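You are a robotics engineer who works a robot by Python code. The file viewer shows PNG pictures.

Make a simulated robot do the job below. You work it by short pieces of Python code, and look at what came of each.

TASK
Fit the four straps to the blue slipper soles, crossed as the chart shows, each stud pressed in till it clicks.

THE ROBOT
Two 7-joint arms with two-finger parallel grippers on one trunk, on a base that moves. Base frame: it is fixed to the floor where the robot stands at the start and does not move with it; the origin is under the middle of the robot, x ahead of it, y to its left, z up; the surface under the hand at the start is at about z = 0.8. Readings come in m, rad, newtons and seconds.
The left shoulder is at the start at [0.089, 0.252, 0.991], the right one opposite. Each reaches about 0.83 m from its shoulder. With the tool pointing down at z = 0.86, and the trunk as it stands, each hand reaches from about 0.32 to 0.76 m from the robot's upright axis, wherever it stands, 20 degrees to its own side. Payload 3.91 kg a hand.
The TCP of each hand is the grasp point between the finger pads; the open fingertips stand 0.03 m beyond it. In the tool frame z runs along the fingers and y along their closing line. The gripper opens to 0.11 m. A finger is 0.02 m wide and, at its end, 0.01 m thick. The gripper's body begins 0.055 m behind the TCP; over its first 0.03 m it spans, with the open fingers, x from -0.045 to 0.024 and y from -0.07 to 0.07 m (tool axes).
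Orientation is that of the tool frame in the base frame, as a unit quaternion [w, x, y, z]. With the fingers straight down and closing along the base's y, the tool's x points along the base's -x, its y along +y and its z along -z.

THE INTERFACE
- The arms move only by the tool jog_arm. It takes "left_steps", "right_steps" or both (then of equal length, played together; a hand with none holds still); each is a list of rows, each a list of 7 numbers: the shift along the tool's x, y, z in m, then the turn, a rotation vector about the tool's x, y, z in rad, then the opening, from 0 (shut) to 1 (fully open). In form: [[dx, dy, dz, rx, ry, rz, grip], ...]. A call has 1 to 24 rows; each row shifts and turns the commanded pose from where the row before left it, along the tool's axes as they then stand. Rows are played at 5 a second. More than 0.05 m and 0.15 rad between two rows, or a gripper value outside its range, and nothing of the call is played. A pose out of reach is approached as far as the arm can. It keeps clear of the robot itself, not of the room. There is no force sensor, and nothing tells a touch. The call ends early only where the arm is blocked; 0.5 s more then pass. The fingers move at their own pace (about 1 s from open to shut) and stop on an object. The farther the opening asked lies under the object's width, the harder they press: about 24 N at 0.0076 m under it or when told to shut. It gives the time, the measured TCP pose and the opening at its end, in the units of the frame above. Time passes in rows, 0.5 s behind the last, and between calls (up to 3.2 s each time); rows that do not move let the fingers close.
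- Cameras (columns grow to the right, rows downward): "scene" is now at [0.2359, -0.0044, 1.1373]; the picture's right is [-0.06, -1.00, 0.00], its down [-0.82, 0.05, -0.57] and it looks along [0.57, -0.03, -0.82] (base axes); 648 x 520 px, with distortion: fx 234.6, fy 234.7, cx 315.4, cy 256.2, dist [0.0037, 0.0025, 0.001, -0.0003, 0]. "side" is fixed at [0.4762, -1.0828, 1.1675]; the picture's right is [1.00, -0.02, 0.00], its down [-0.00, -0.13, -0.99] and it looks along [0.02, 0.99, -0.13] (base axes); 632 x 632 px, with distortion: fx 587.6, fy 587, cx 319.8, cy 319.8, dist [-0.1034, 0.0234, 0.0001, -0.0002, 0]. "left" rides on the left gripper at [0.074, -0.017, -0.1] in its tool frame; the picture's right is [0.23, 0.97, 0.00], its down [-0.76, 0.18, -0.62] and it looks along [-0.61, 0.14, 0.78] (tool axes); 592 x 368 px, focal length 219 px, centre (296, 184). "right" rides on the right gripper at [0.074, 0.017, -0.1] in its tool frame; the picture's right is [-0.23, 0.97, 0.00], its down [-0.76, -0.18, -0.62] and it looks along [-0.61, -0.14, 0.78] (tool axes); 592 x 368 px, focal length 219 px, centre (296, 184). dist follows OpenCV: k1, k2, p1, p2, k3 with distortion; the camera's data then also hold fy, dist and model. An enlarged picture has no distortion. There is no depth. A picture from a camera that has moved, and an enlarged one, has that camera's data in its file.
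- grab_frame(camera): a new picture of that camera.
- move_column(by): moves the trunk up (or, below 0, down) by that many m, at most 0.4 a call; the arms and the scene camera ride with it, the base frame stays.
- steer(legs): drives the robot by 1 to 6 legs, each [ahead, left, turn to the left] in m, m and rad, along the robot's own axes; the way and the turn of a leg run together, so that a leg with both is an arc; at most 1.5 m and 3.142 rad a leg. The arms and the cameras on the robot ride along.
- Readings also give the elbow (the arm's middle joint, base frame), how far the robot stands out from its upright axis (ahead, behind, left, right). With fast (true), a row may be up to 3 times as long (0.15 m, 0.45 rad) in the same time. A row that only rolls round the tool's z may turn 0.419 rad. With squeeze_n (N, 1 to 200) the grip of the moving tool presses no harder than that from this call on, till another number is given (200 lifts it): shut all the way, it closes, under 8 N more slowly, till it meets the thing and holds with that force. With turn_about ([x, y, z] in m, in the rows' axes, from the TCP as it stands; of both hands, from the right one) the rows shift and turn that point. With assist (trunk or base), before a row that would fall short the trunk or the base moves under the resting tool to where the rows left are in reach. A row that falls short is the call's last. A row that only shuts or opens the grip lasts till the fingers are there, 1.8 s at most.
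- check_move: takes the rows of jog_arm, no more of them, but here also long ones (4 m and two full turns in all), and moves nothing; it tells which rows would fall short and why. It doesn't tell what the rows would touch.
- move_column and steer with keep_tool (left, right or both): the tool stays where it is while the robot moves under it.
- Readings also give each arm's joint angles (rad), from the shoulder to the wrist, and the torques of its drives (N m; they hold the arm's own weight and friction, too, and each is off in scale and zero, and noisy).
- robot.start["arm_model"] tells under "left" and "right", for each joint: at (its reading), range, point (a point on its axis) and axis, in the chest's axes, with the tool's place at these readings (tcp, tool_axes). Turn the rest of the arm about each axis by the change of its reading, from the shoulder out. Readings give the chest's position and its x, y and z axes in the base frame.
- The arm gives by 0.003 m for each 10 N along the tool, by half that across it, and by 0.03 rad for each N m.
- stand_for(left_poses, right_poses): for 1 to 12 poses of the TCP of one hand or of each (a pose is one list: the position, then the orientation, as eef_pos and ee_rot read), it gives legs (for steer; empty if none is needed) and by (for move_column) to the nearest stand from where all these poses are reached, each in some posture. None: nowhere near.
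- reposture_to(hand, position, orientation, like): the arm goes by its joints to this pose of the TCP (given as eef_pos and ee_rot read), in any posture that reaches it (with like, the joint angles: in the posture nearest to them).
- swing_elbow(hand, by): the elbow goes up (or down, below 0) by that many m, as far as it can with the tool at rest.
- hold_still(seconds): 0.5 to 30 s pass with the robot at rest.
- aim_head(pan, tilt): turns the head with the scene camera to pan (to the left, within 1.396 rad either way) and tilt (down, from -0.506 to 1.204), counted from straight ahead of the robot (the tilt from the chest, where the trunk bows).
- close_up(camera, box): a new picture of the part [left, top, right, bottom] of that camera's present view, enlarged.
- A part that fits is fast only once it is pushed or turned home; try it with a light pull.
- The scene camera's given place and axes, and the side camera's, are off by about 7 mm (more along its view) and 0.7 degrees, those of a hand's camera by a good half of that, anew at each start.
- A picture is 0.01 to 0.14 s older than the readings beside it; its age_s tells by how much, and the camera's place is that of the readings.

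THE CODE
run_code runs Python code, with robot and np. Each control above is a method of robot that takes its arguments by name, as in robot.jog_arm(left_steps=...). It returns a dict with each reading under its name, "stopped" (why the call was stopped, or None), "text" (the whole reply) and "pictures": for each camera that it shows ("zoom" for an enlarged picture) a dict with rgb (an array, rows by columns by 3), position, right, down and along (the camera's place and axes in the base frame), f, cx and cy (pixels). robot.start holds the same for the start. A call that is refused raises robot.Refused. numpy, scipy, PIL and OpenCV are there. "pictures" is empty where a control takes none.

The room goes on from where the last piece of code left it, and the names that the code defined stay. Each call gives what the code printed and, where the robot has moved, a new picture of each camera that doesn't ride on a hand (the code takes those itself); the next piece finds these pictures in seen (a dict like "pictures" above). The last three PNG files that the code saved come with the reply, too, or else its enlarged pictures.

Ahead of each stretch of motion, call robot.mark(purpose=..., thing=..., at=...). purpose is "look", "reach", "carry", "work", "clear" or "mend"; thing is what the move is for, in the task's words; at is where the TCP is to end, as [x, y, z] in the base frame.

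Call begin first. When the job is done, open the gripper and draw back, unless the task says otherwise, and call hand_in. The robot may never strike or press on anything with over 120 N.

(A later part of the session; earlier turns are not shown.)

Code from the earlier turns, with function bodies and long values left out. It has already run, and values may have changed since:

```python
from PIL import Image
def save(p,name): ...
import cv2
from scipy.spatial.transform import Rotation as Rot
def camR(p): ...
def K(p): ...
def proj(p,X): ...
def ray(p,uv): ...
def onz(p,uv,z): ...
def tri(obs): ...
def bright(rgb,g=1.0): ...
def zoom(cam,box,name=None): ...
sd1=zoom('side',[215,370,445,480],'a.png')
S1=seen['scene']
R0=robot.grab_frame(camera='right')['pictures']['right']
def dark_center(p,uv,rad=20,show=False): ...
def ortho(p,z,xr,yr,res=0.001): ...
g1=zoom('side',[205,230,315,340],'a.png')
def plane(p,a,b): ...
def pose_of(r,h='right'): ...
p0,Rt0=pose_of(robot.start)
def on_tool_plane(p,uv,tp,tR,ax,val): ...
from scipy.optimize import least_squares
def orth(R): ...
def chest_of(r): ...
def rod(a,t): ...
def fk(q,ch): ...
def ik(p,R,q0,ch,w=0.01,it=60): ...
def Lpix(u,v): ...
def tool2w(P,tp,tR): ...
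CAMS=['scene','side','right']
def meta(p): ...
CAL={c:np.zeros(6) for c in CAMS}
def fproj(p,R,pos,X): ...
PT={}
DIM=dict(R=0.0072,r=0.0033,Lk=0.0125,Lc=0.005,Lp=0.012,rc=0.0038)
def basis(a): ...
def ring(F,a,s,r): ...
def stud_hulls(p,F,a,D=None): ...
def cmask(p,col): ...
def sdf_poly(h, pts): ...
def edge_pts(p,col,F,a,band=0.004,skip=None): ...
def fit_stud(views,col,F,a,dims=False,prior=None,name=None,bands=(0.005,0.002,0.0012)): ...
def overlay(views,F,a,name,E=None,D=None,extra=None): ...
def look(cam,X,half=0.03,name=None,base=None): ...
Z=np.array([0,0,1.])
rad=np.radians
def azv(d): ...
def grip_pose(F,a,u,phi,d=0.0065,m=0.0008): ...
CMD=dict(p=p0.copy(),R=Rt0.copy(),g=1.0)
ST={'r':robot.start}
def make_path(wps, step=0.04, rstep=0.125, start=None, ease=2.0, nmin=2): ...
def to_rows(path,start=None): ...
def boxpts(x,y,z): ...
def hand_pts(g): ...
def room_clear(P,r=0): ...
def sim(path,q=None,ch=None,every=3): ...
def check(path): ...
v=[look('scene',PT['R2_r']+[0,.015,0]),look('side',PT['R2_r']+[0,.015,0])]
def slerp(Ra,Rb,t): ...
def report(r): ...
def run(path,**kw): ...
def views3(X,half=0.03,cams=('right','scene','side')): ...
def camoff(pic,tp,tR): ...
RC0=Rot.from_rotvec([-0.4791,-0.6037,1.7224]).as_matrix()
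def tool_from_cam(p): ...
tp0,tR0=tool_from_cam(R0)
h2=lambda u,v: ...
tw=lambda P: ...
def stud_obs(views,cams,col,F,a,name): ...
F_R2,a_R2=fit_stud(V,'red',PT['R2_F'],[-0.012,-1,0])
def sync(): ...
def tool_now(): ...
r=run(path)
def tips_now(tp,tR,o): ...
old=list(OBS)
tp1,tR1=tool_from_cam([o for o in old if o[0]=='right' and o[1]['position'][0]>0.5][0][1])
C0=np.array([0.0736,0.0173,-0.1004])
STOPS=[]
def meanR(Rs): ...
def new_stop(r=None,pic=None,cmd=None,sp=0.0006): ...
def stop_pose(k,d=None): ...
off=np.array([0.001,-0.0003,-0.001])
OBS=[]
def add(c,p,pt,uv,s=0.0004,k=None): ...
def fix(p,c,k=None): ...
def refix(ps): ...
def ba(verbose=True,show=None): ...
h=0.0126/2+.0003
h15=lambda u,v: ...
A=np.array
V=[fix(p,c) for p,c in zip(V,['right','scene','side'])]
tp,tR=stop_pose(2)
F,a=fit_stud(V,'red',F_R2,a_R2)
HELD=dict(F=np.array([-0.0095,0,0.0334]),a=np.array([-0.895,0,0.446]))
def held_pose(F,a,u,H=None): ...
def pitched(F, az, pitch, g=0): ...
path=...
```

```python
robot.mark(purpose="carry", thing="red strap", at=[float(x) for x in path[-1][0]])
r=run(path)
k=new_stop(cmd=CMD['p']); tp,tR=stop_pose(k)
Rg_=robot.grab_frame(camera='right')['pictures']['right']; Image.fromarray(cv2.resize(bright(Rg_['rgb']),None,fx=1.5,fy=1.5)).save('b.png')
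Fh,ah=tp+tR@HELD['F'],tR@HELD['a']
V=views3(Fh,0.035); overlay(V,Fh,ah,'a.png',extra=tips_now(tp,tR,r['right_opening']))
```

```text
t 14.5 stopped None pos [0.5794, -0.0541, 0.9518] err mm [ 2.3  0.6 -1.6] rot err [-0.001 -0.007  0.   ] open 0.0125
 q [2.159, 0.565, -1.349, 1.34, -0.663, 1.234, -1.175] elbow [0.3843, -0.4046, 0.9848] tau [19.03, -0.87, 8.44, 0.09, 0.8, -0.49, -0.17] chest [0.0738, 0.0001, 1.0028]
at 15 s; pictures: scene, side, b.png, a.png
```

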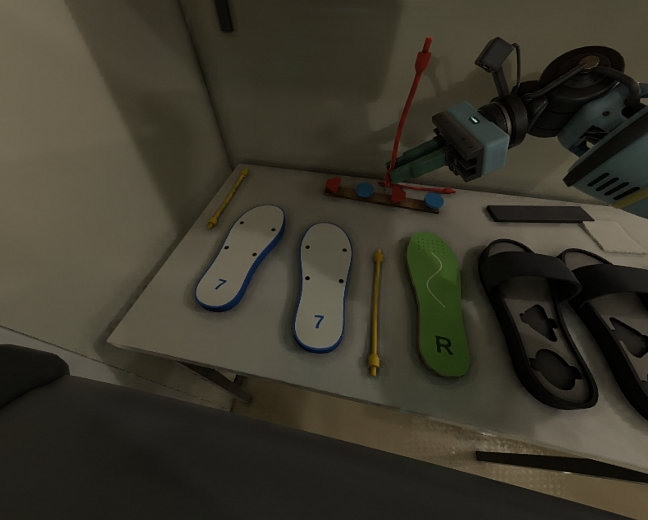

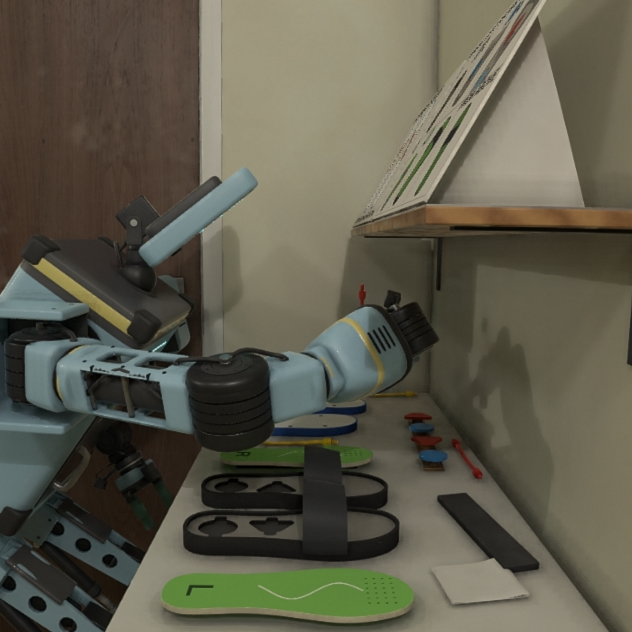

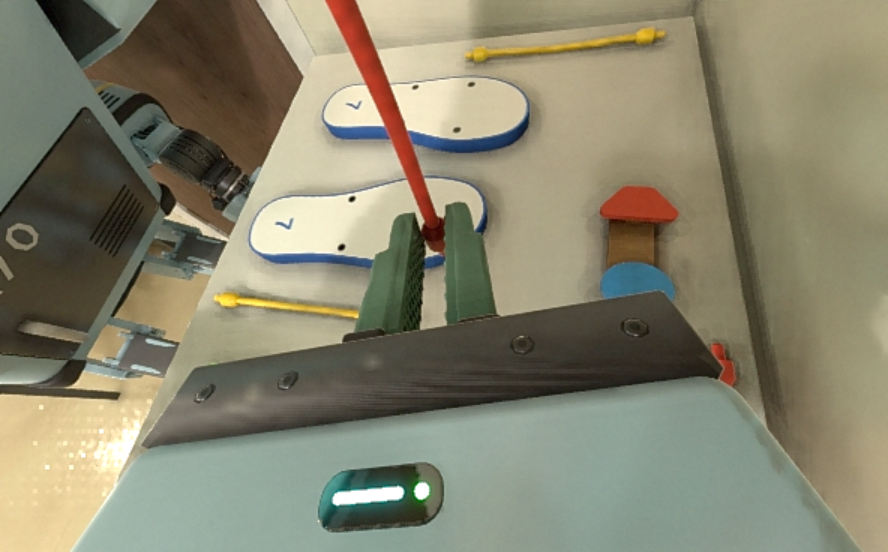

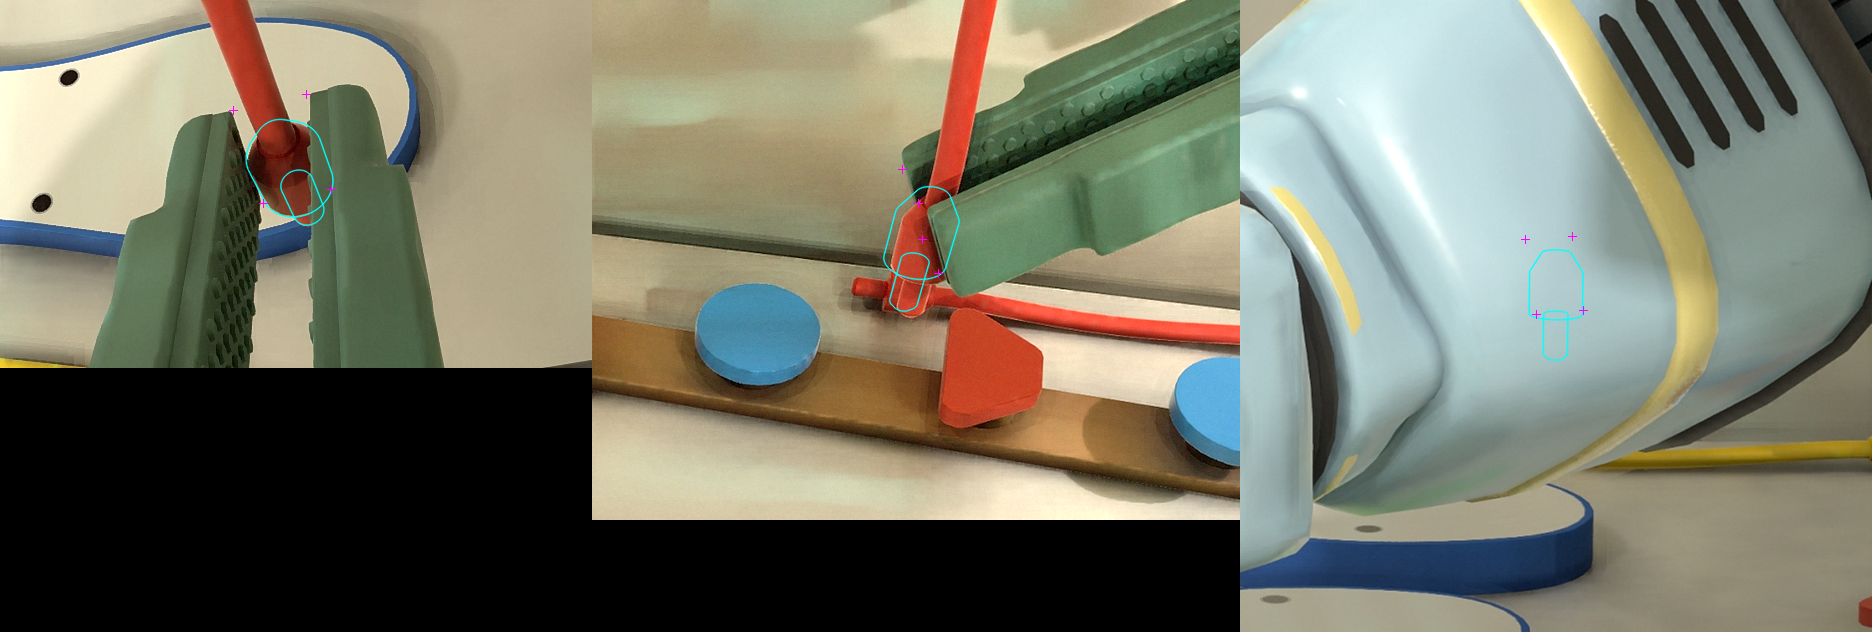

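```python
sz=zoom('scene',[340,25,470,200],'a.png')
sd=zoom('side',[320,265,420,365],'b.png')
top,e=tri([(fix(seen['scene'],'scene'),(428,39)),(fix(seen['side'],'side'),(362,286))]); print(top,e,Fh)
def hole_obs(names,cams=('right','scene'),add_it=True):
    for n in names:
        for c in cams:
            b=robot.grab_frame(camera=c)['pictures'][c]; bf=fix(b,c); u,v_=proj(bf,PT[n])[0]; H,W=b['rgb'].shape[:2]
            if not(8<u<W-8 and 8<v_<H-8) or (PT[n]-bf['position'])@bf['along']<0.02: continue
            p=look(c,PT[n],0.015,base=b); uv=proj(p,PT[n])[0]; sc=p['f']/((PT[n]-p['position'])@p['along'])
            d=dark_center(p,uv,int(0.008*sc))
            if d is None: continue
            ell=proj(p,ring(PT[n],Z,0,0.00365)).astype(np.float32); ratio=d[1][2]/cv2.contourArea(ell); err=np.linalg.norm(d[0]-uv)/sc
            ok=0.7<ratio<1.3 and err<0.004
            print(n,c,'area ratio %.2f'%ratio,'off mm',np.round((onz(p,d[0],PT[n][2])-PT[n])*1000,1)[:2],ok)
            if ok and add_it: add(c,p['raw'],n,d[0],0.00025)
hole_obs(['A_fl','A_fr','A_rl','A_rr','B_fl','B_rl','B_rr'],('right',))
```

```text
[ 0.57049283 -0.03089755  1.09235214] [0.0008214043947162371, 0.0008214043947163969] [ 0.57151303 -0.02970525  0.92936799]
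A_fl right area ratio 1.18 off mm [0.8 1.5] True
A_fr right area ratio 1.15 off mm [0.7 1.7] True
A_rl right area ratio 1.19 off mm [1.1 1.3] True
A_rr right area ratio 4.20 off mm [ 0.3 -0.2] False
B_fl right area ratio 5.10 off mm [2.5 1.1] False
B_rl right area ratio 1.11 off mm [1.  1.9] True
B_rr right area ratio 1.13 off mm [1.1 2. ] True
at 15 s; pictures: a.png, b.png
```

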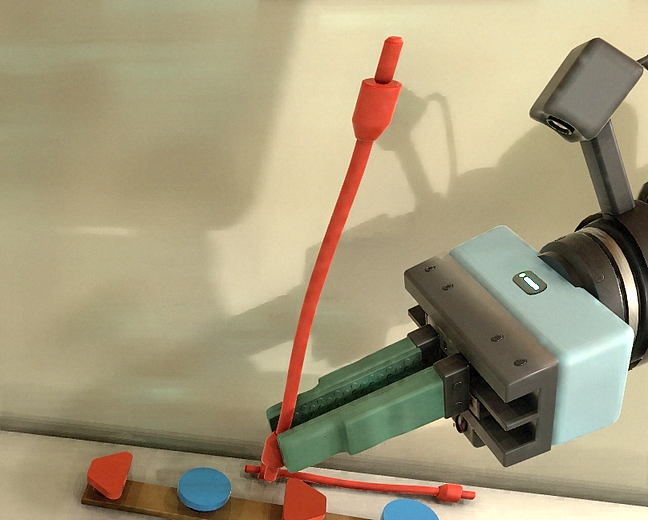

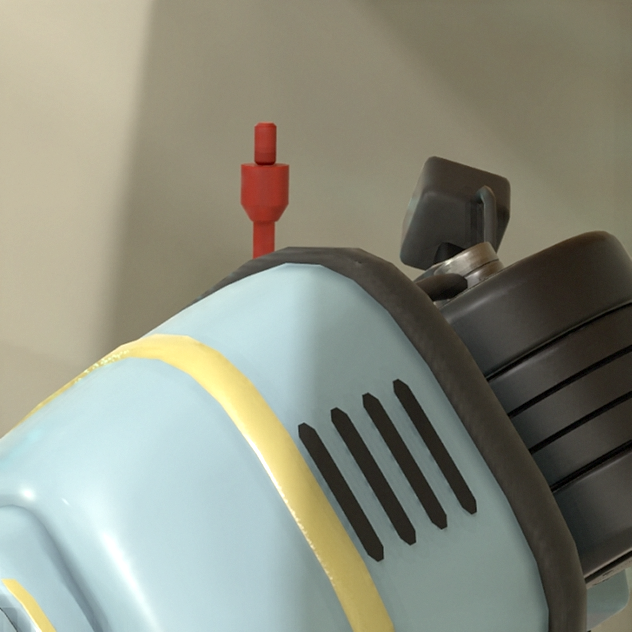

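```python
ba(show=('A_',))
tp,tR=stop_pose(3)
cs=look('scene',tp+tR@[0.05,0.0,-0.1],0.085); cd=look('side',tp+tR@[0.08,0.02,-0.11],0.04)
def drawbox(im,p,C,col):
    uv=proj(p,C)
    for i in range(8):
        for j in range(i):
            if bin(i^j).count('1')==1: cv2.line(im,tuple(np.round(uv[i]).astype(int)),tuple(np.round(uv[j]).astype(int)),col,1,cv2.LINE_AA)
camc=C0+RC0@CAL['right'][:3]
CAMBOX=camc+boxpts((-.013,.013),(-.013,.013),(-.034,.0))@RC0.T
print(np.round(CAMBOX,3))
ims=[]
for p in (cs,cd,fix(g1,'side'),V_:=fix(seen['side'],'side')):
    if p is V_: break
    im=np.ascontiguousarray(bright(p['rgb'])); a_,B_=(tp,tR) if len(ims)<2 else stop_pose(0)
    drawbox(im,p,a_+CAMBOX@B_.T,(255,0,0)); drawbox(im,p,a_+boxpts((-.024,.024),(-.052,.052),(-.055,-.105))@B_.T,(0,255,0)); drawbox(im,p,a_+boxpts((-.045,-.024),(-.015,.015),(-.06,-.1))@B_.T,(255,255,0))
    ims.append(np.pad(im,((0,632-im.shape[0]),(0,0),(0,0))))
Image.fromarray(np.hstack(ims)).save('a.png')
```

```text
scene [-5.   2.9 -6.6 -3.7  5.5 -0.8]
side [ 1.3 -2.7  8.2 -6.6  0.1 -7.2]
right [ 3.7 -0.1 -4.8 -4.6  2.1  6.5]
stop 1 [ 0.6295 -0.3818  0.8631] [ 0.5 -0.1 -0.4  0.1 -0.2 -0. ]
stop 2 [ 0.6285 -0.3983  0.8322] [-0.4  0.3  0.5 -0.   0.  -0. ]
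stop 3 [ 0.5782 -0.0554  0.9529] [-0.3 -1.   0.1 -0.2  0.3  0.3]
A_fl [0.5376 0.2293 0.8174]
A_fr [0.5314 0.1619 0.8174]
A_rl [0.4707 0.2314 0.8175]
A_rr [0.4657 0.1759 0.8174]
zs 0.8174 zt 0.7998
rms 0.56 big [('side', 0, 'A_rl', [-0.0, 1.1]), ('right', 1, 'tool', [0.5, 0.8])]
[[ 0.109  0.016 -0.123]
 [ 0.089  0.011 -0.096]
 [ 0.089  0.011 -0.139]
 [ 0.069  0.007 -0.112]
 [ 0.103  0.041 -0.123]
 [ 0.083  0.037 -0.096]
 [ 0.084  0.037 -0.139]
 [ 0.063  0.032 -0.112]]
at 15 s; pictures: a.png
```

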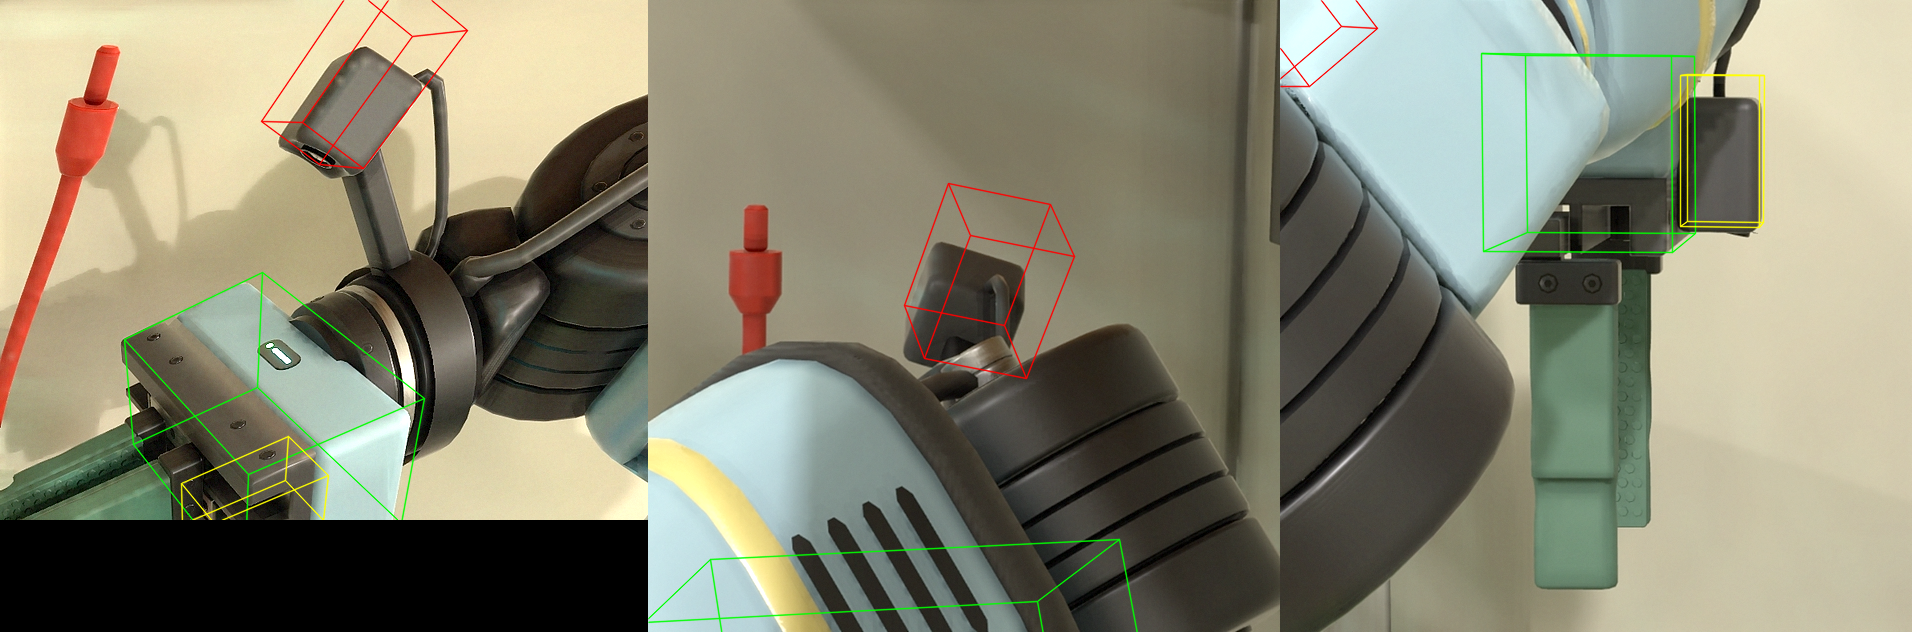

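```python
CAMBOX=C0+boxpts((-.0125,.0125),(-.0125,.0125),(-.023,.002))@RC0.T
def hand_pts(g):
    h=g*0.055
    return dict(finger=np.vstack([boxpts((-.01,.01),(-h-.01,-h,h,h+.01),(.03,)),boxpts((-.0105,.0105),(-h-.015,h+.015),(0.002,-.045))]),
      body=np.vstack([boxpts((-.024,.024),(-.052,0,.052),(-.055,-.1)),boxpts((-.045,),(-.015,.015),(-.059,-.095))]),cam=CAMBOX)
CMD['p'],CMD['R']=stop_pose(3)
H=PT['A_fr']
path=make_path([pitched(H+[0.008,-0.045,0.062],103,90),pitched(H+[0,0,0.022],102,90)],step=0.035)
print(len(path)); sim(path)
robot.mark(purpose="carry", thing="red strap", at=[float(x) for x in path[-1][0]])
r=run(path)
k=new_stop(cmd=CMD['p']); tp,tR=stop_pose(k)
hole_obs(['A_fl','A_fr','A_rl','A_rr','B_fl','B_fr','B_rl','B_rr'],('right',))
Fh,ah=tp+tR@HELD['F'],tR@HELD['a']
V=views3(Fh-[0,0,0.008],0.028); overlay(V,Fh,ah,'a.png',extra=tips_now(tp,tR,r['right_opening'])+[H])
Image.fromarray(cv2.resize(bright(robot.grab_frame(camera='right')['pictures']['right']['rgb']),None,fx=1.5,fy=1.5)).save('b.png')
```

```text
9
0 [ 0.576 -0.048  0.952] [ 2.16  0.56 -1.35  1.36 -0.67  1.21 -1.16] el [ 0.39 -0.4   0.98] wr [ 0.62 -0.21  1.04] 
3 [0.557 0.034 0.931] [ 2.15  0.44 -1.41  1.42 -0.74  1.01 -1.06] el [ 0.4  -0.37  0.98] wr [ 0.6  -0.13  1.02] 
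6 [0.541 0.115 0.885] [ 2.1   0.28 -1.48  1.4  -0.82  0.82 -1.01] el [ 0.42 -0.31  0.96] wr [ 0.58 -0.05  0.97] 
8 [0.537 0.137 0.863] [ 2.07  0.23 -1.51  1.38 -0.84  0.77 -1.02] el [ 0.42 -0.3   0.95] wr [ 0.57 -0.03  0.95] 
{('finger', 'table'): (0.038, 8)}
t 16.8 stopped None pos [0.5389, 0.1382, 0.8635] err mm [2.2 1.4 0.7] rot err [-0.006  0.002 -0.001] open 0.0125
 q [2.068, 0.215, -1.506, 1.354, -0.84, 0.78, -1.021] elbow [0.4183, -0.2908, 0.9497] tau [20.05, -0.72, 8.64, 1.2, 0.52, -0.66, -0.07] chest [0.0734, -0.0003, 1.0037]
A_fl right area ratio 1.11 off mm [-0.2  1. ] True
A_fr right area ratio 4.69 off mm [2.2 0.9] False
A_rl right area ratio 1.11 off mm [0.1 0.9] True
A_rr right area ratio 1.25 off mm [0.1 0.8] True
B_fl right area ratio 0.00 off mm [-1.4 -2.4] False
B_rl right area ratio 0.01 off mm [-0.2 -5.1] False
at 17 s; pictures: scene, side, a.png, b.png
```

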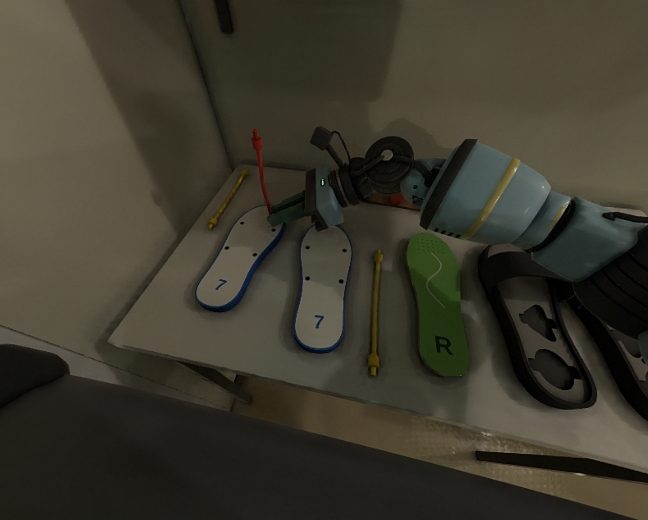

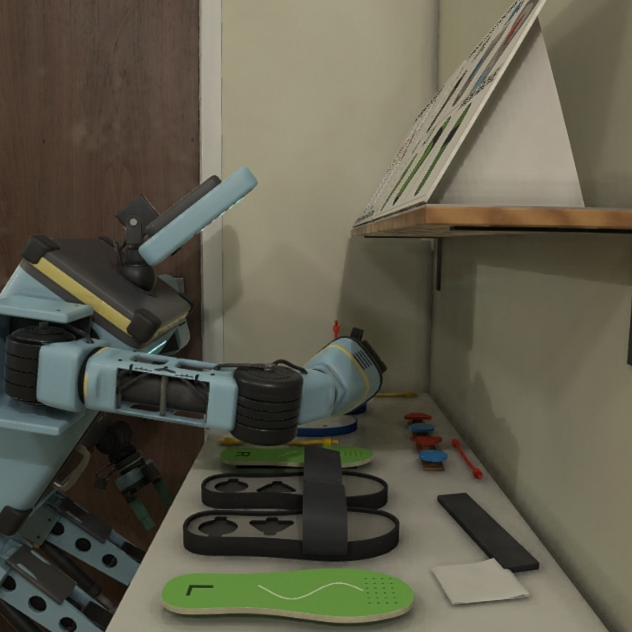

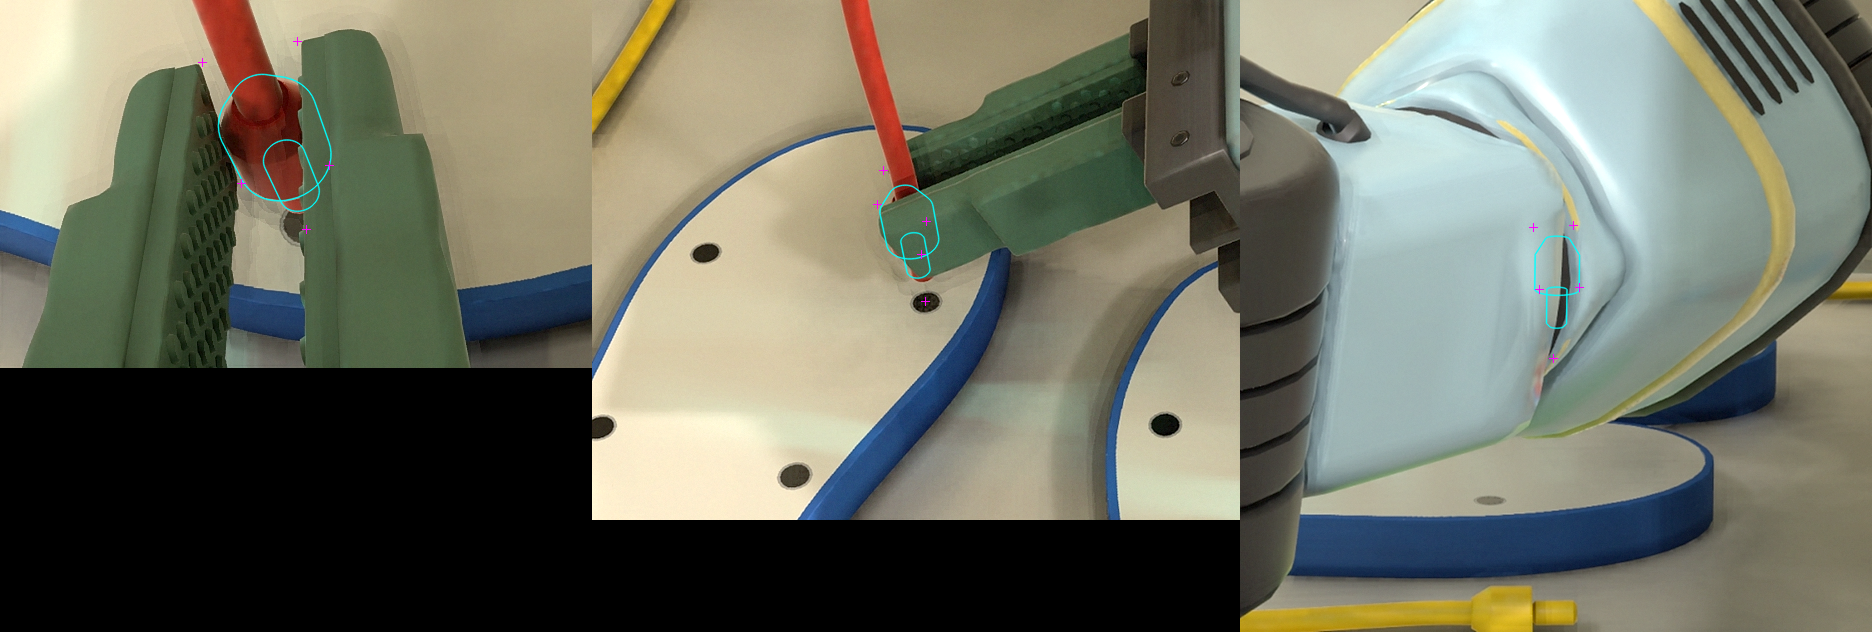

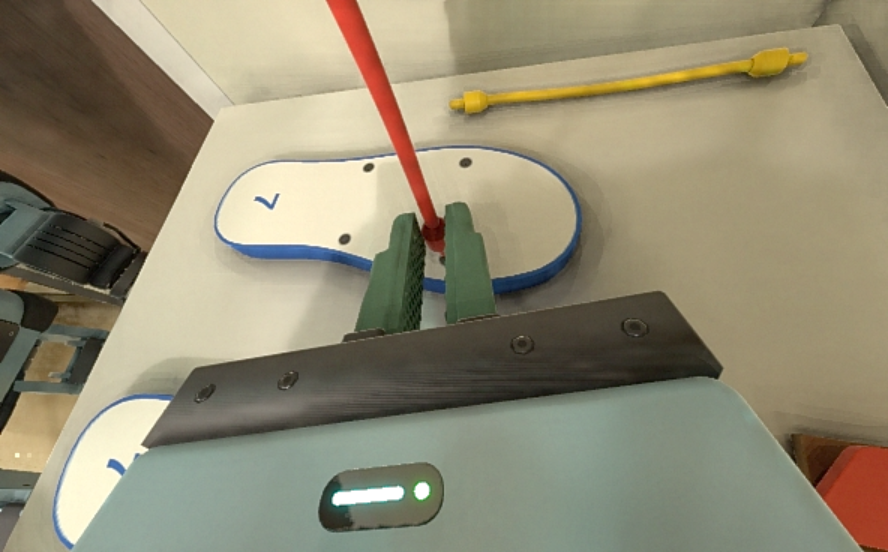

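```python
hole_obs(['A_fl','A_fr','A_rl','A_rr'],('scene',))
ba(show=('A_',))
V=refix(V); tp,tR=stop_pose(k)
Fh,ah=tp+tR@HELD['F'],tR@HELD['a']
F,a=fit_stud(V[:2],'red',Fh,ah,prior=lambda FF,aa:np.r_[(aa-ah)/0.01,(tR.T@(FF-tp)-HELD['F'])/0.0007])
print('F',F,'a',a,'in tool',tR.T@(F-tp),tR.T@a)
tip=F+a*DIM['Lp']; print('tip-hole mm',np.round((tip-PT['A_fr'])*1000,1))
Vt=views3(F+[0,0,0.155],0.025,('scene','side')); Ft,at=fit_stud(Vt,'red',F+[0,0,0.151],Z,name='b.png',bands=(0.008,0.003,0.0012)); print('top',Ft,at,Ft-F)
Vz=[look('right',tip,0.016),look('scene',tip,0.016)]
overlay(Vz,F,a,'a.png',extra=list(ring(PT['A_fr'],Z,0,0.0039)[::6]))
```

```text
A_fl scene area ratio 1.17 off mm [-0.1 -0.1] True
A_fr scene area ratio 1.14 off mm [ 0.  -0.2] True
A_rl scene area ratio 1.13 off mm [-0.1 -0.2] True
A_rr scene area ratio 1.27 off mm [-0.  -0.3] True
scene [-5.4  2.9 -6.7 -3.5  5.8 -0.7]
side [ 1.3 -2.7  8.3 -6.5  0.1 -7.3]
right [ 3.7 -0.1 -4.9 -4.9  2.   6.5]
stop 2 [ 0.6286 -0.3983  0.8322] [-0.3  0.3  0.5 -0.   0.  -0. ]
stop 3 [ 0.5782 -0.0551  0.9529] [-0.2 -0.7  0.  -0.1  0.2  0.3]
stop 4 [0.5378 0.1372 0.8628] [ 0.1 -0.5 -0.1 -0.1  0.1 -0. ]
A_fl [0.5376 0.2296 0.8174]
A_fr [0.5315 0.1621 0.8174]
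A_rl [0.4708 0.2316 0.8174]
A_rr [0.4658 0.176  0.8174]
zs 0.8174 zt 0.7998
rms 0.55 big [('side', 0, 'A_rl', [-0.0, 1.1]), ('right', 1, 'tool', [0.5, 0.8])]
F [0.53268291 0.16266677 0.83794046] a [ 0.01962401 -0.04175981 -0.99893494] in tool [-0.01052794  0.00029494  0.03439531] [-0.9121942   0.01368659  0.40952952]
tip-hole mm [1.4 0.1 8.7]
top [0.53417787 0.16288254 0.99234829] [0.01643394 0.00364039 0.99985833] [0.00149496 0.00021576 0.15440782]
at 17 s; pictures: b.png, a.png
```

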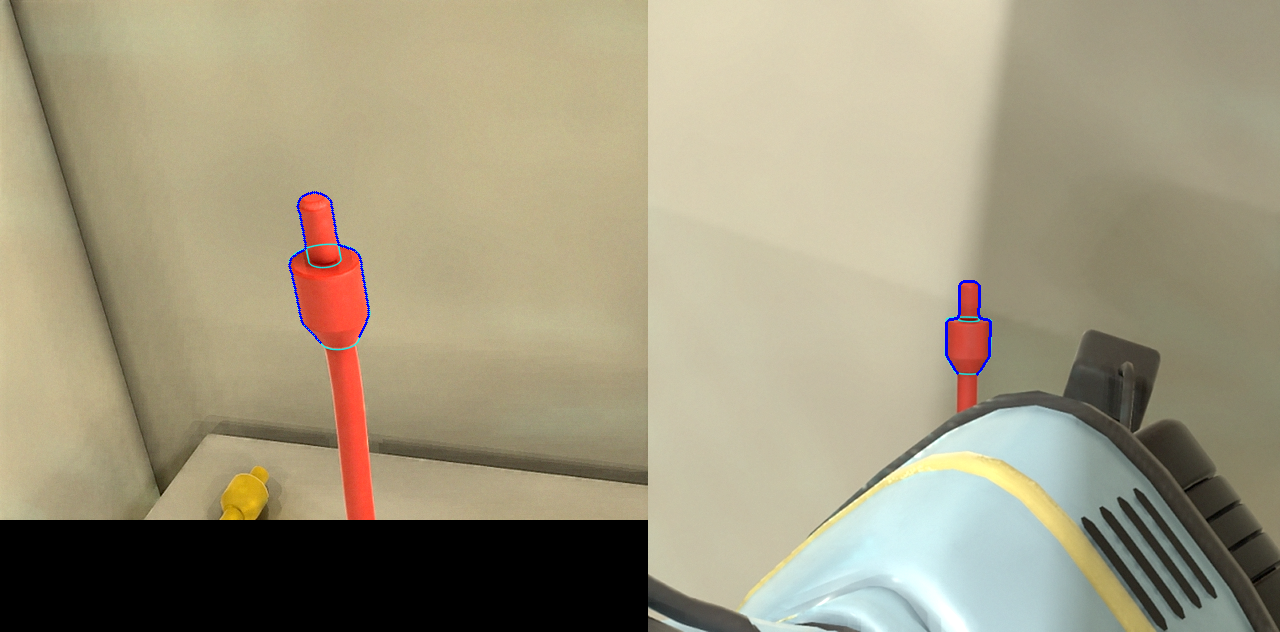

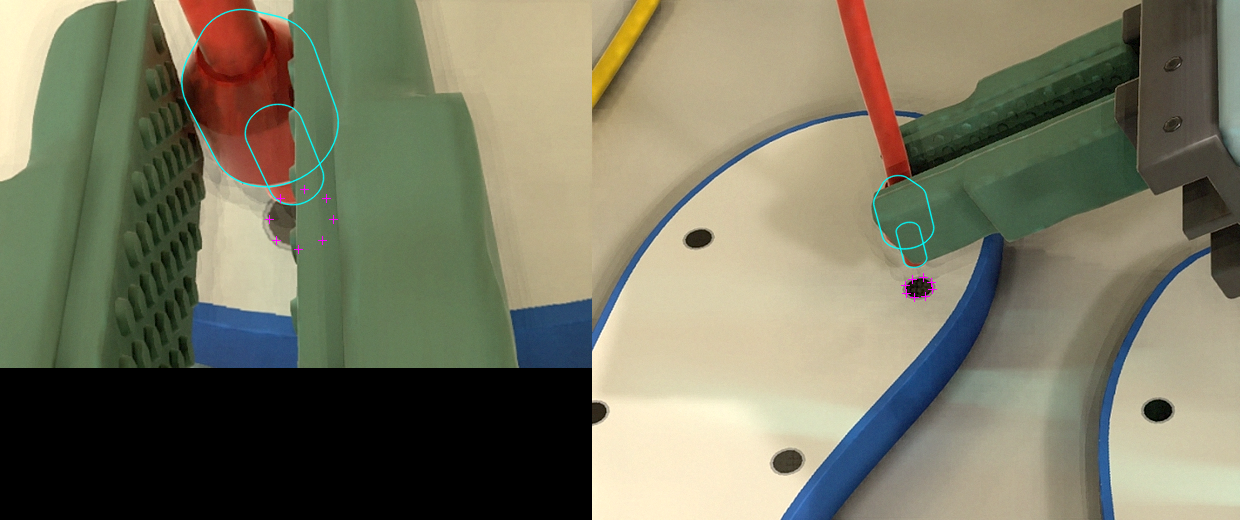

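```python
def force_est(r,r0):
    q=np.array(r['right_joint angles']); a_,B_,pts,axs=fk(q,chest_of(r)); X=a_+0.03*B_[:,2]
    J=np.cross(axs,X-pts); dt=np.array(r['right_joint torques'])-np.array(r0['right_joint torques'])
    w=1/np.array([1,1,1,1,.3,.3,.3]); return -np.linalg.lstsq(J*w[:,None],dt*w,rcond=None)[0]
HELD=dict(F=np.array([-0.0102,0.0002,0.0341]),a=tR.T@(-Z))
CMD['p'],CMD['R']=tp,tR
r_free=ST['r']
d=np.array([-0.0015,-0.0001,0])
tgt=tp+d+[0,0,-0.0135]
robot.mark(purpose="work", thing="red strap's stud", at=[float(x) for x in tgt])
path=[(tp+d*0.8+[0,0,-0.002],tR,0),(tp+d+[0,0,-0.006],tR,0),(tp+d+[0,0,-0.010],tR,0),(tgt,tR,0)]
r=run(path); print('F',force_est(r,r_free))
k=new_stop(cmd=CMD['p']); tp,tR=stop_pose(k)
hole_obs(['A_fl','A_rl','A_rr'],('right','scene'),add_it=False)
def top_now(guess,col='red',cams=('scene','side'),name=None):
    Vt=views3(guess,0.025,cams); Ft,at=fit_stud(Vt,col,guess,Z,name=name,bands=(0.008,0.003,0.0012)); print('top',np.round(Ft,4),np.round(at,3)); return Ft,at
Ft2,at=top_now(Ft+d+[0,0,-0.0135]); print('top moved',np.round((Ft2-Ft)*1000,1))
Fh,ah=tp+tR@HELD['F'],tR@HELD['a']
Vz=[look('right',Fh,0.016),look('scene',Fh,0.016)]
overlay(Vz,Fh,ah,'a.png')
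```

```text
t 18.2 stopped None pos [0.5367, 0.1386, 0.8508] err mm [0.4 1.5 1.5] rot err [ 0.005 -0.003 -0.001] open 0.0125
 q [2.044, 0.222, -1.51, 1.368, -0.85, 0.761, -1.033] elbow [0.4182, -0.2959, 0.9428] tau [17.91, -1.29, 7.46, 1.67, 0.51, -0.03, -0.07] chest [0.0734, -0.0003, 1.0037]
F [2.10510501 0.04078153 2.61931799]
A_fl right area ratio 1.10 off mm [0.4 0.2] True
A_fl scene area ratio 1.17 off mm [-0.6 -0.6] True
A_rl right area ratio 1.10 off mm [0.9 0.3] True
A_rl scene area ratio 1.11 off mm [-0.5 -0.4] True
A_rr right area ratio 1.10 off mm [0.5 0.9] True
A_rr scene area ratio 1.14 off mm [-0.9 -0.3] True
top [0.5309 0.162  0.9806] [0.002 0.009 1.   ]
top moved [ -3.3  -0.9 -11.7]
at 18 s; pictures: scene, side, a.png
```

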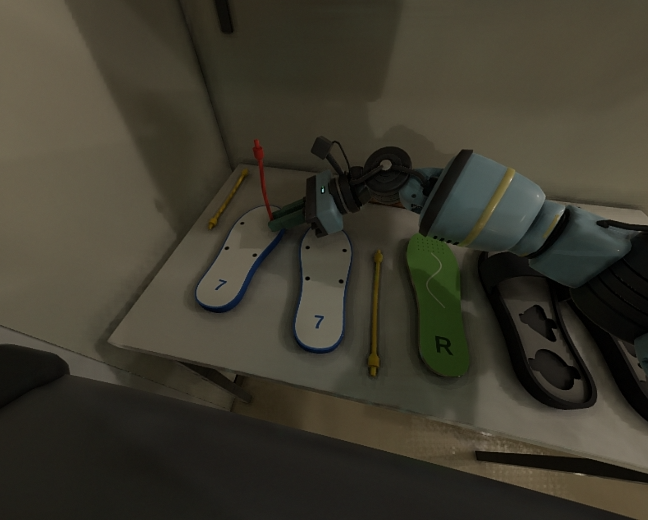

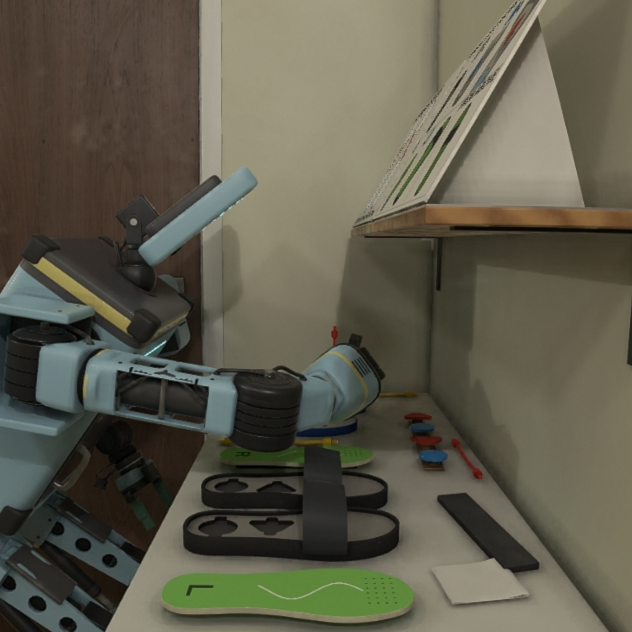

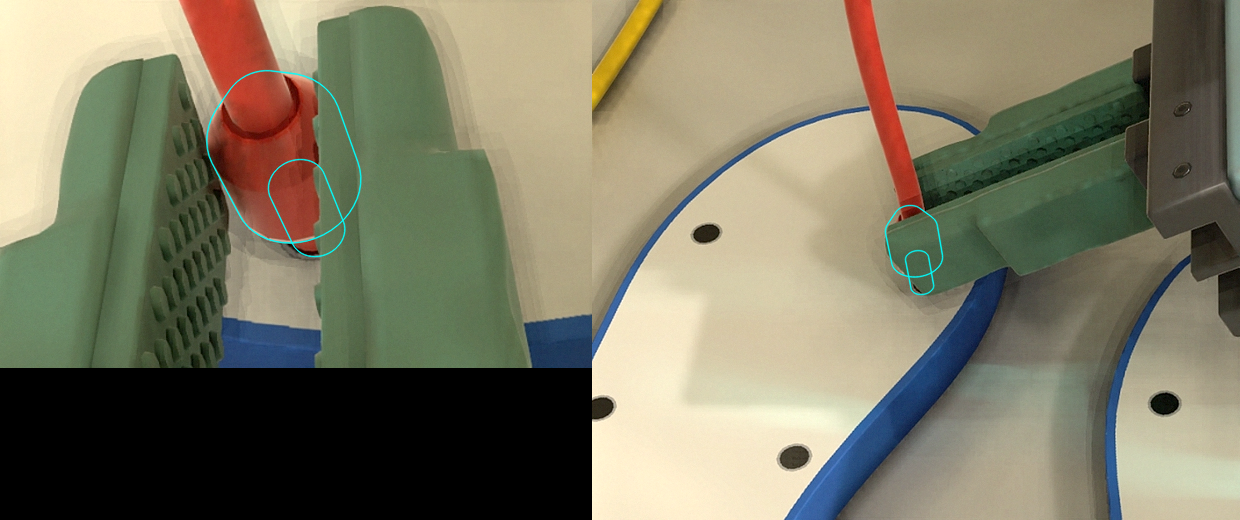

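```python
p_=CMD['p'].copy(); R_=CMD['R']
tgt=p_+[0,0,-0.011]
robot.mark(purpose="work", thing="red strap's stud", at=[float(x) for x in tgt])
r=run([(p_+[0,0,-dz],R_,0) for dz in (0.003,0.006,0.009,0.011)]); print('F',force_est(r,r_free))
k=new_stop(); tp,tR=stop_pose(k)
hole_obs(['A_fl','A_rl','A_rr'],('scene',),add_it=False)
Ft3,at=top_now(Ft2+[0,0,-0.008]); print('top moved',np.round((Ft3-Ft)*1000,1))
Fh,ah=tp+tR@HELD['F'],tR@HELD['a']
Vz=[look('right',Fh,0.016),look('scene',Fh,0.016)]
overlay(Vz,Fh,ah,'a.png')
```

```text
t 19.5 stopped None pos [0.5365, 0.1375, 0.8428] err mm [0.2 0.4 4.5] rot err [ 0.015 -0.002 -0.001] open 0.0125
 q [2.018, 0.222, -1.504, 1.361, -0.852, 0.757, -1.058] elbow [0.4189, -0.297, 0.9339] tau [15.69, -1.24, 3.85, 0.25, -0.5, 0.46, -0.06] chest [0.0729, -0.0004, 1.0037]
F [ 0.93243962 -1.14721353  9.82493893]
A_fl scene area ratio 1.18 off mm [-0.6 -1. ] True
A_rl scene area ratio 1.14 off mm [-0.6 -0.4] True
A_rr scene area ratio 1.17 off mm [-1.1 -0.4] True
top [0.5298 0.1585 0.9721] [-0.005 -0.02   1.   ]
top moved [ -4.4  -4.3 -20.3]
at 20 s; pictures: scene, side, a.png
```

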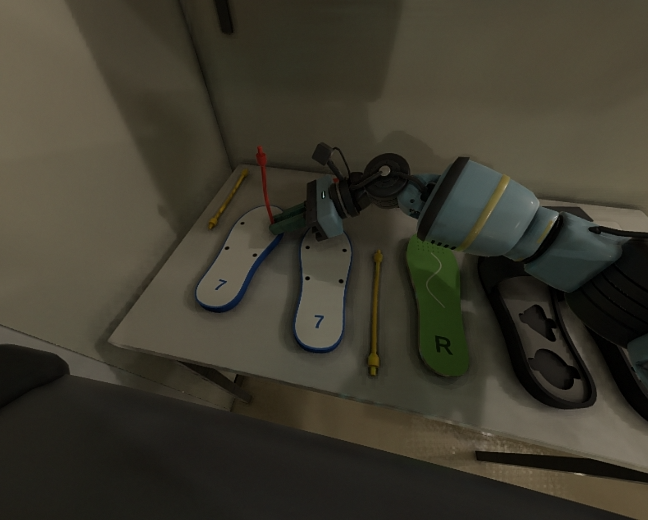

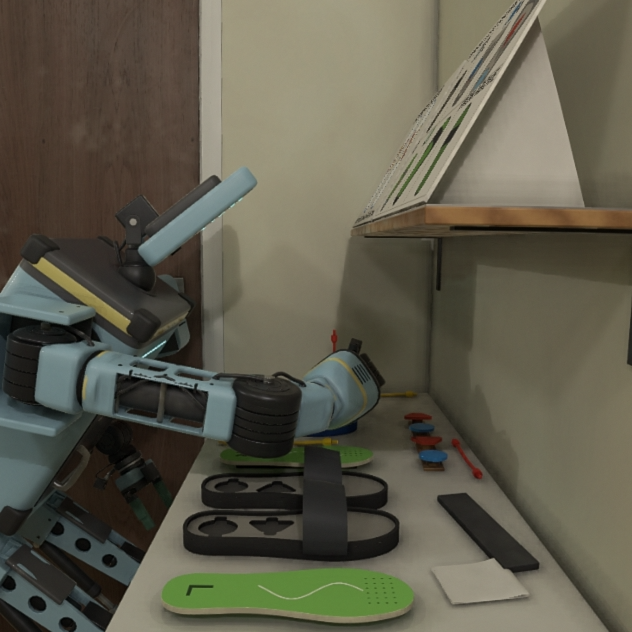

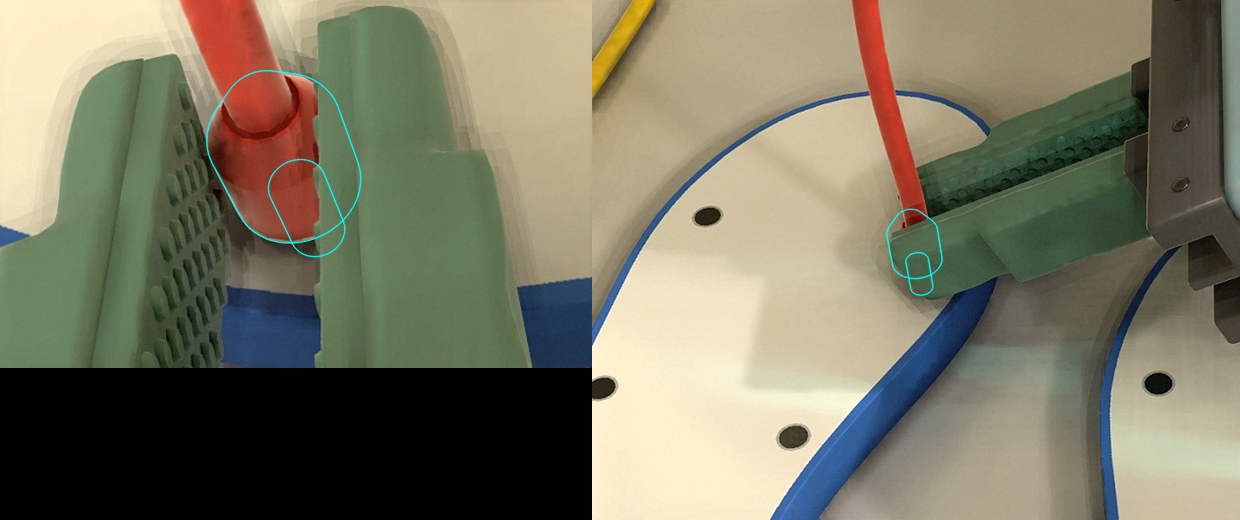

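```python
p_=CMD['p'].copy()
r=run([(p_+[0,0,-dz],R_,0) for dz in (0.002,0.004)]); print('F',force_est(r,r_free))
Ft4,at=top_now(Ft3); print('top moved',np.round((Ft4-Ft)*1000,1))
sole_ref=look('scene',PT['A_fr']+[-0.02,0.02,0],0.06)
tgt=p_+[0,0,0.0075]
robot.mark(purpose="work", thing="red strap's stud (light pull)", at=[float(x) for x in tgt])
r=run([(p_+[0,0,dz],R_,0) for dz in (0.0,0.004,0.0075)]); print('F',force_est(r,r_free))
k=new_stop(); tp,tR=stop_pose(k)
hole_obs(['A_fl','A_rl','A_rr'],('scene','right'),add_it=False)
Ft5,at=top_now(Ft3+[0,0,0.003]); print('top moved',np.round((Ft5-Ft)*1000,1))
Fh,ah=tp+tR@HELD['F'],tR@HELD['a']
Vz=[look('right',Fh,0.016),look('scene',PT['A_fr']+[-0.02,0.02,0],0.06),sole_ref]
overlay(Vz,Fh,ah,'a.png')
```

```text
t 20.0 stopped None pos [0.5373, 0.1374, 0.8409] err mm [1.  0.3 6.6] rot err [ 0.019 -0.002 -0.003] open 0.0125
 q [2.016, 0.222, -1.504, 1.361, -0.852, 0.756, -1.061] elbow [0.4175, -0.2961, 0.932] tau [13.21, -0.87, 2.49, -0.12, -0.86, 0.7, -0.19] chest [0.0724, -0.0016, 1.0037]
F [ 0.6797255  -1.73239337 13.64553678]
top [0.5299 0.1585 0.9713] [ 0.005 -0.014  1.   ]
top moved [ -4.3  -4.4 -21.1]
t 21.1 stopped None pos [0.5352, 0.1376, 0.8444] err mm [-1.1  0.5 -1.4] rot err [ 0.001 -0.003 -0.002] open 0.0125
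 q [2.035, 0.222, -1.511, 1.368, -0.859, 0.761, -1.035] elbow [0.4165, -0.2961, 0.9391] tau [19.46, -1.07, 9.69, 0.89, 0.83, -0.63, -0.14] chest [0.0735, 0.0004, 1.0047]
F [ 0.57450372 -0.10161642 -0.95943108]
A_fl scene area ratio 1.19 off mm [0.3 0.7] True
A_fl right area ratio 0.05 off mm [1.2 2.3] False
A_rl scene area ratio 1.15 off mm [-1.   0.5] True
A_rl right area ratio 1.09 off mm [-1.6  2. ] True
A_rr scene area ratio 1.18 off mm [-0.8  0.6] True
A_rr right area ratio 0.01 off mm [ 0.  -0.4] False
top [0.5291 0.1612 0.9747] [0.009 0.003 1.   ]
top moved [ -5.1  -1.6 -17.7]
at 21 s; pictures: scene, side, a.png
```

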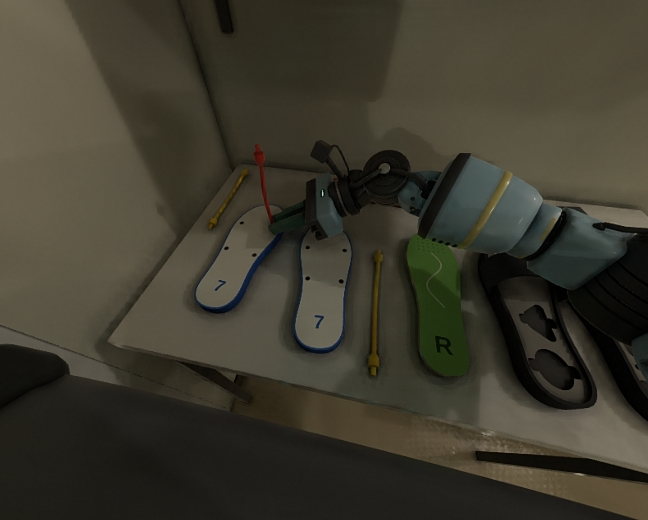

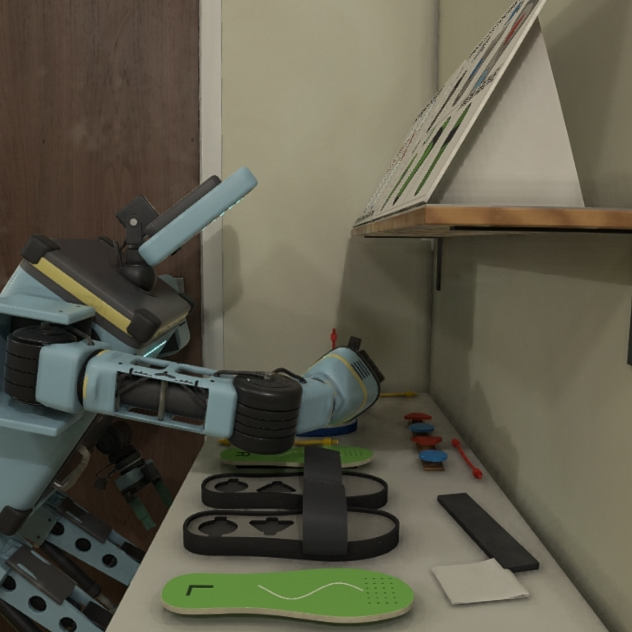

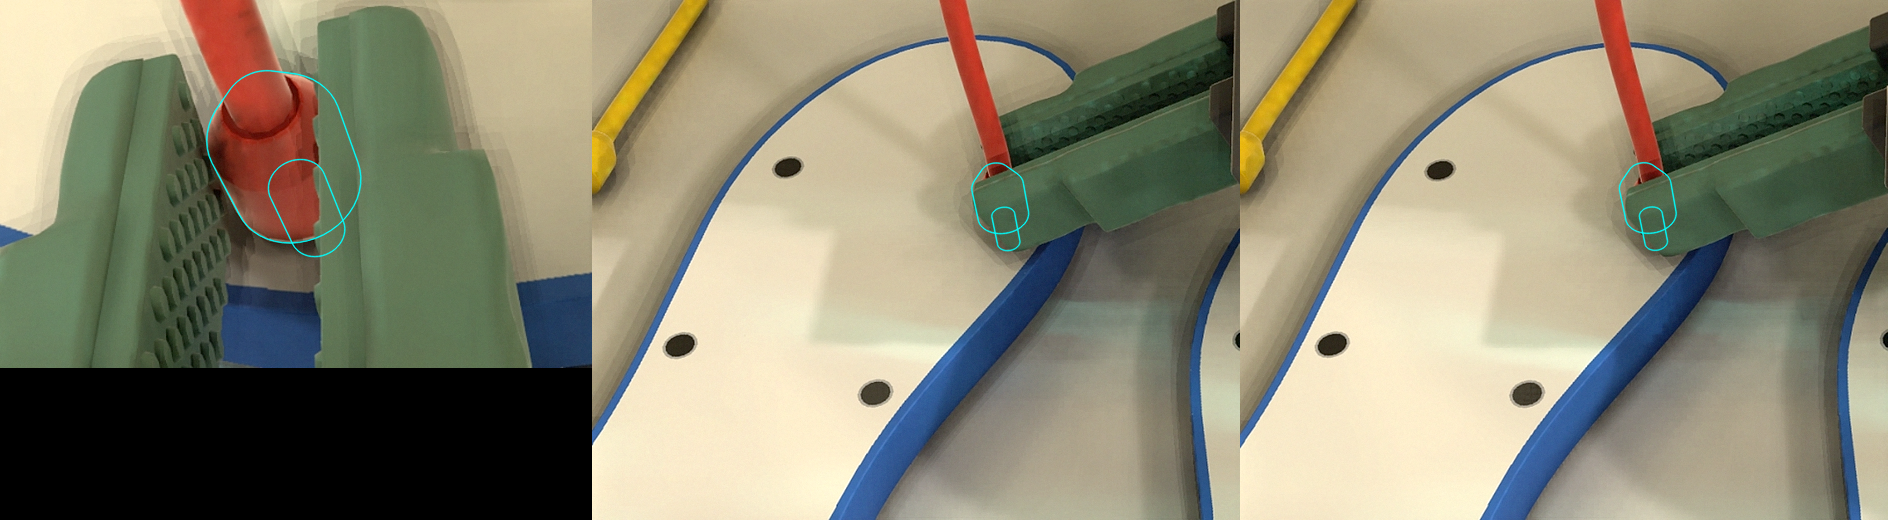

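```python
from matplotlib.path import Path as MPath
```

```text
Traceback (most recent call last):
  File "code35", line 2, in <module>
    from matplotlib.path import Path as MPath
ModuleNotFoundError: No module named 'matplotlib'
at 21 s; pictures: none, as the robot has not moved
```

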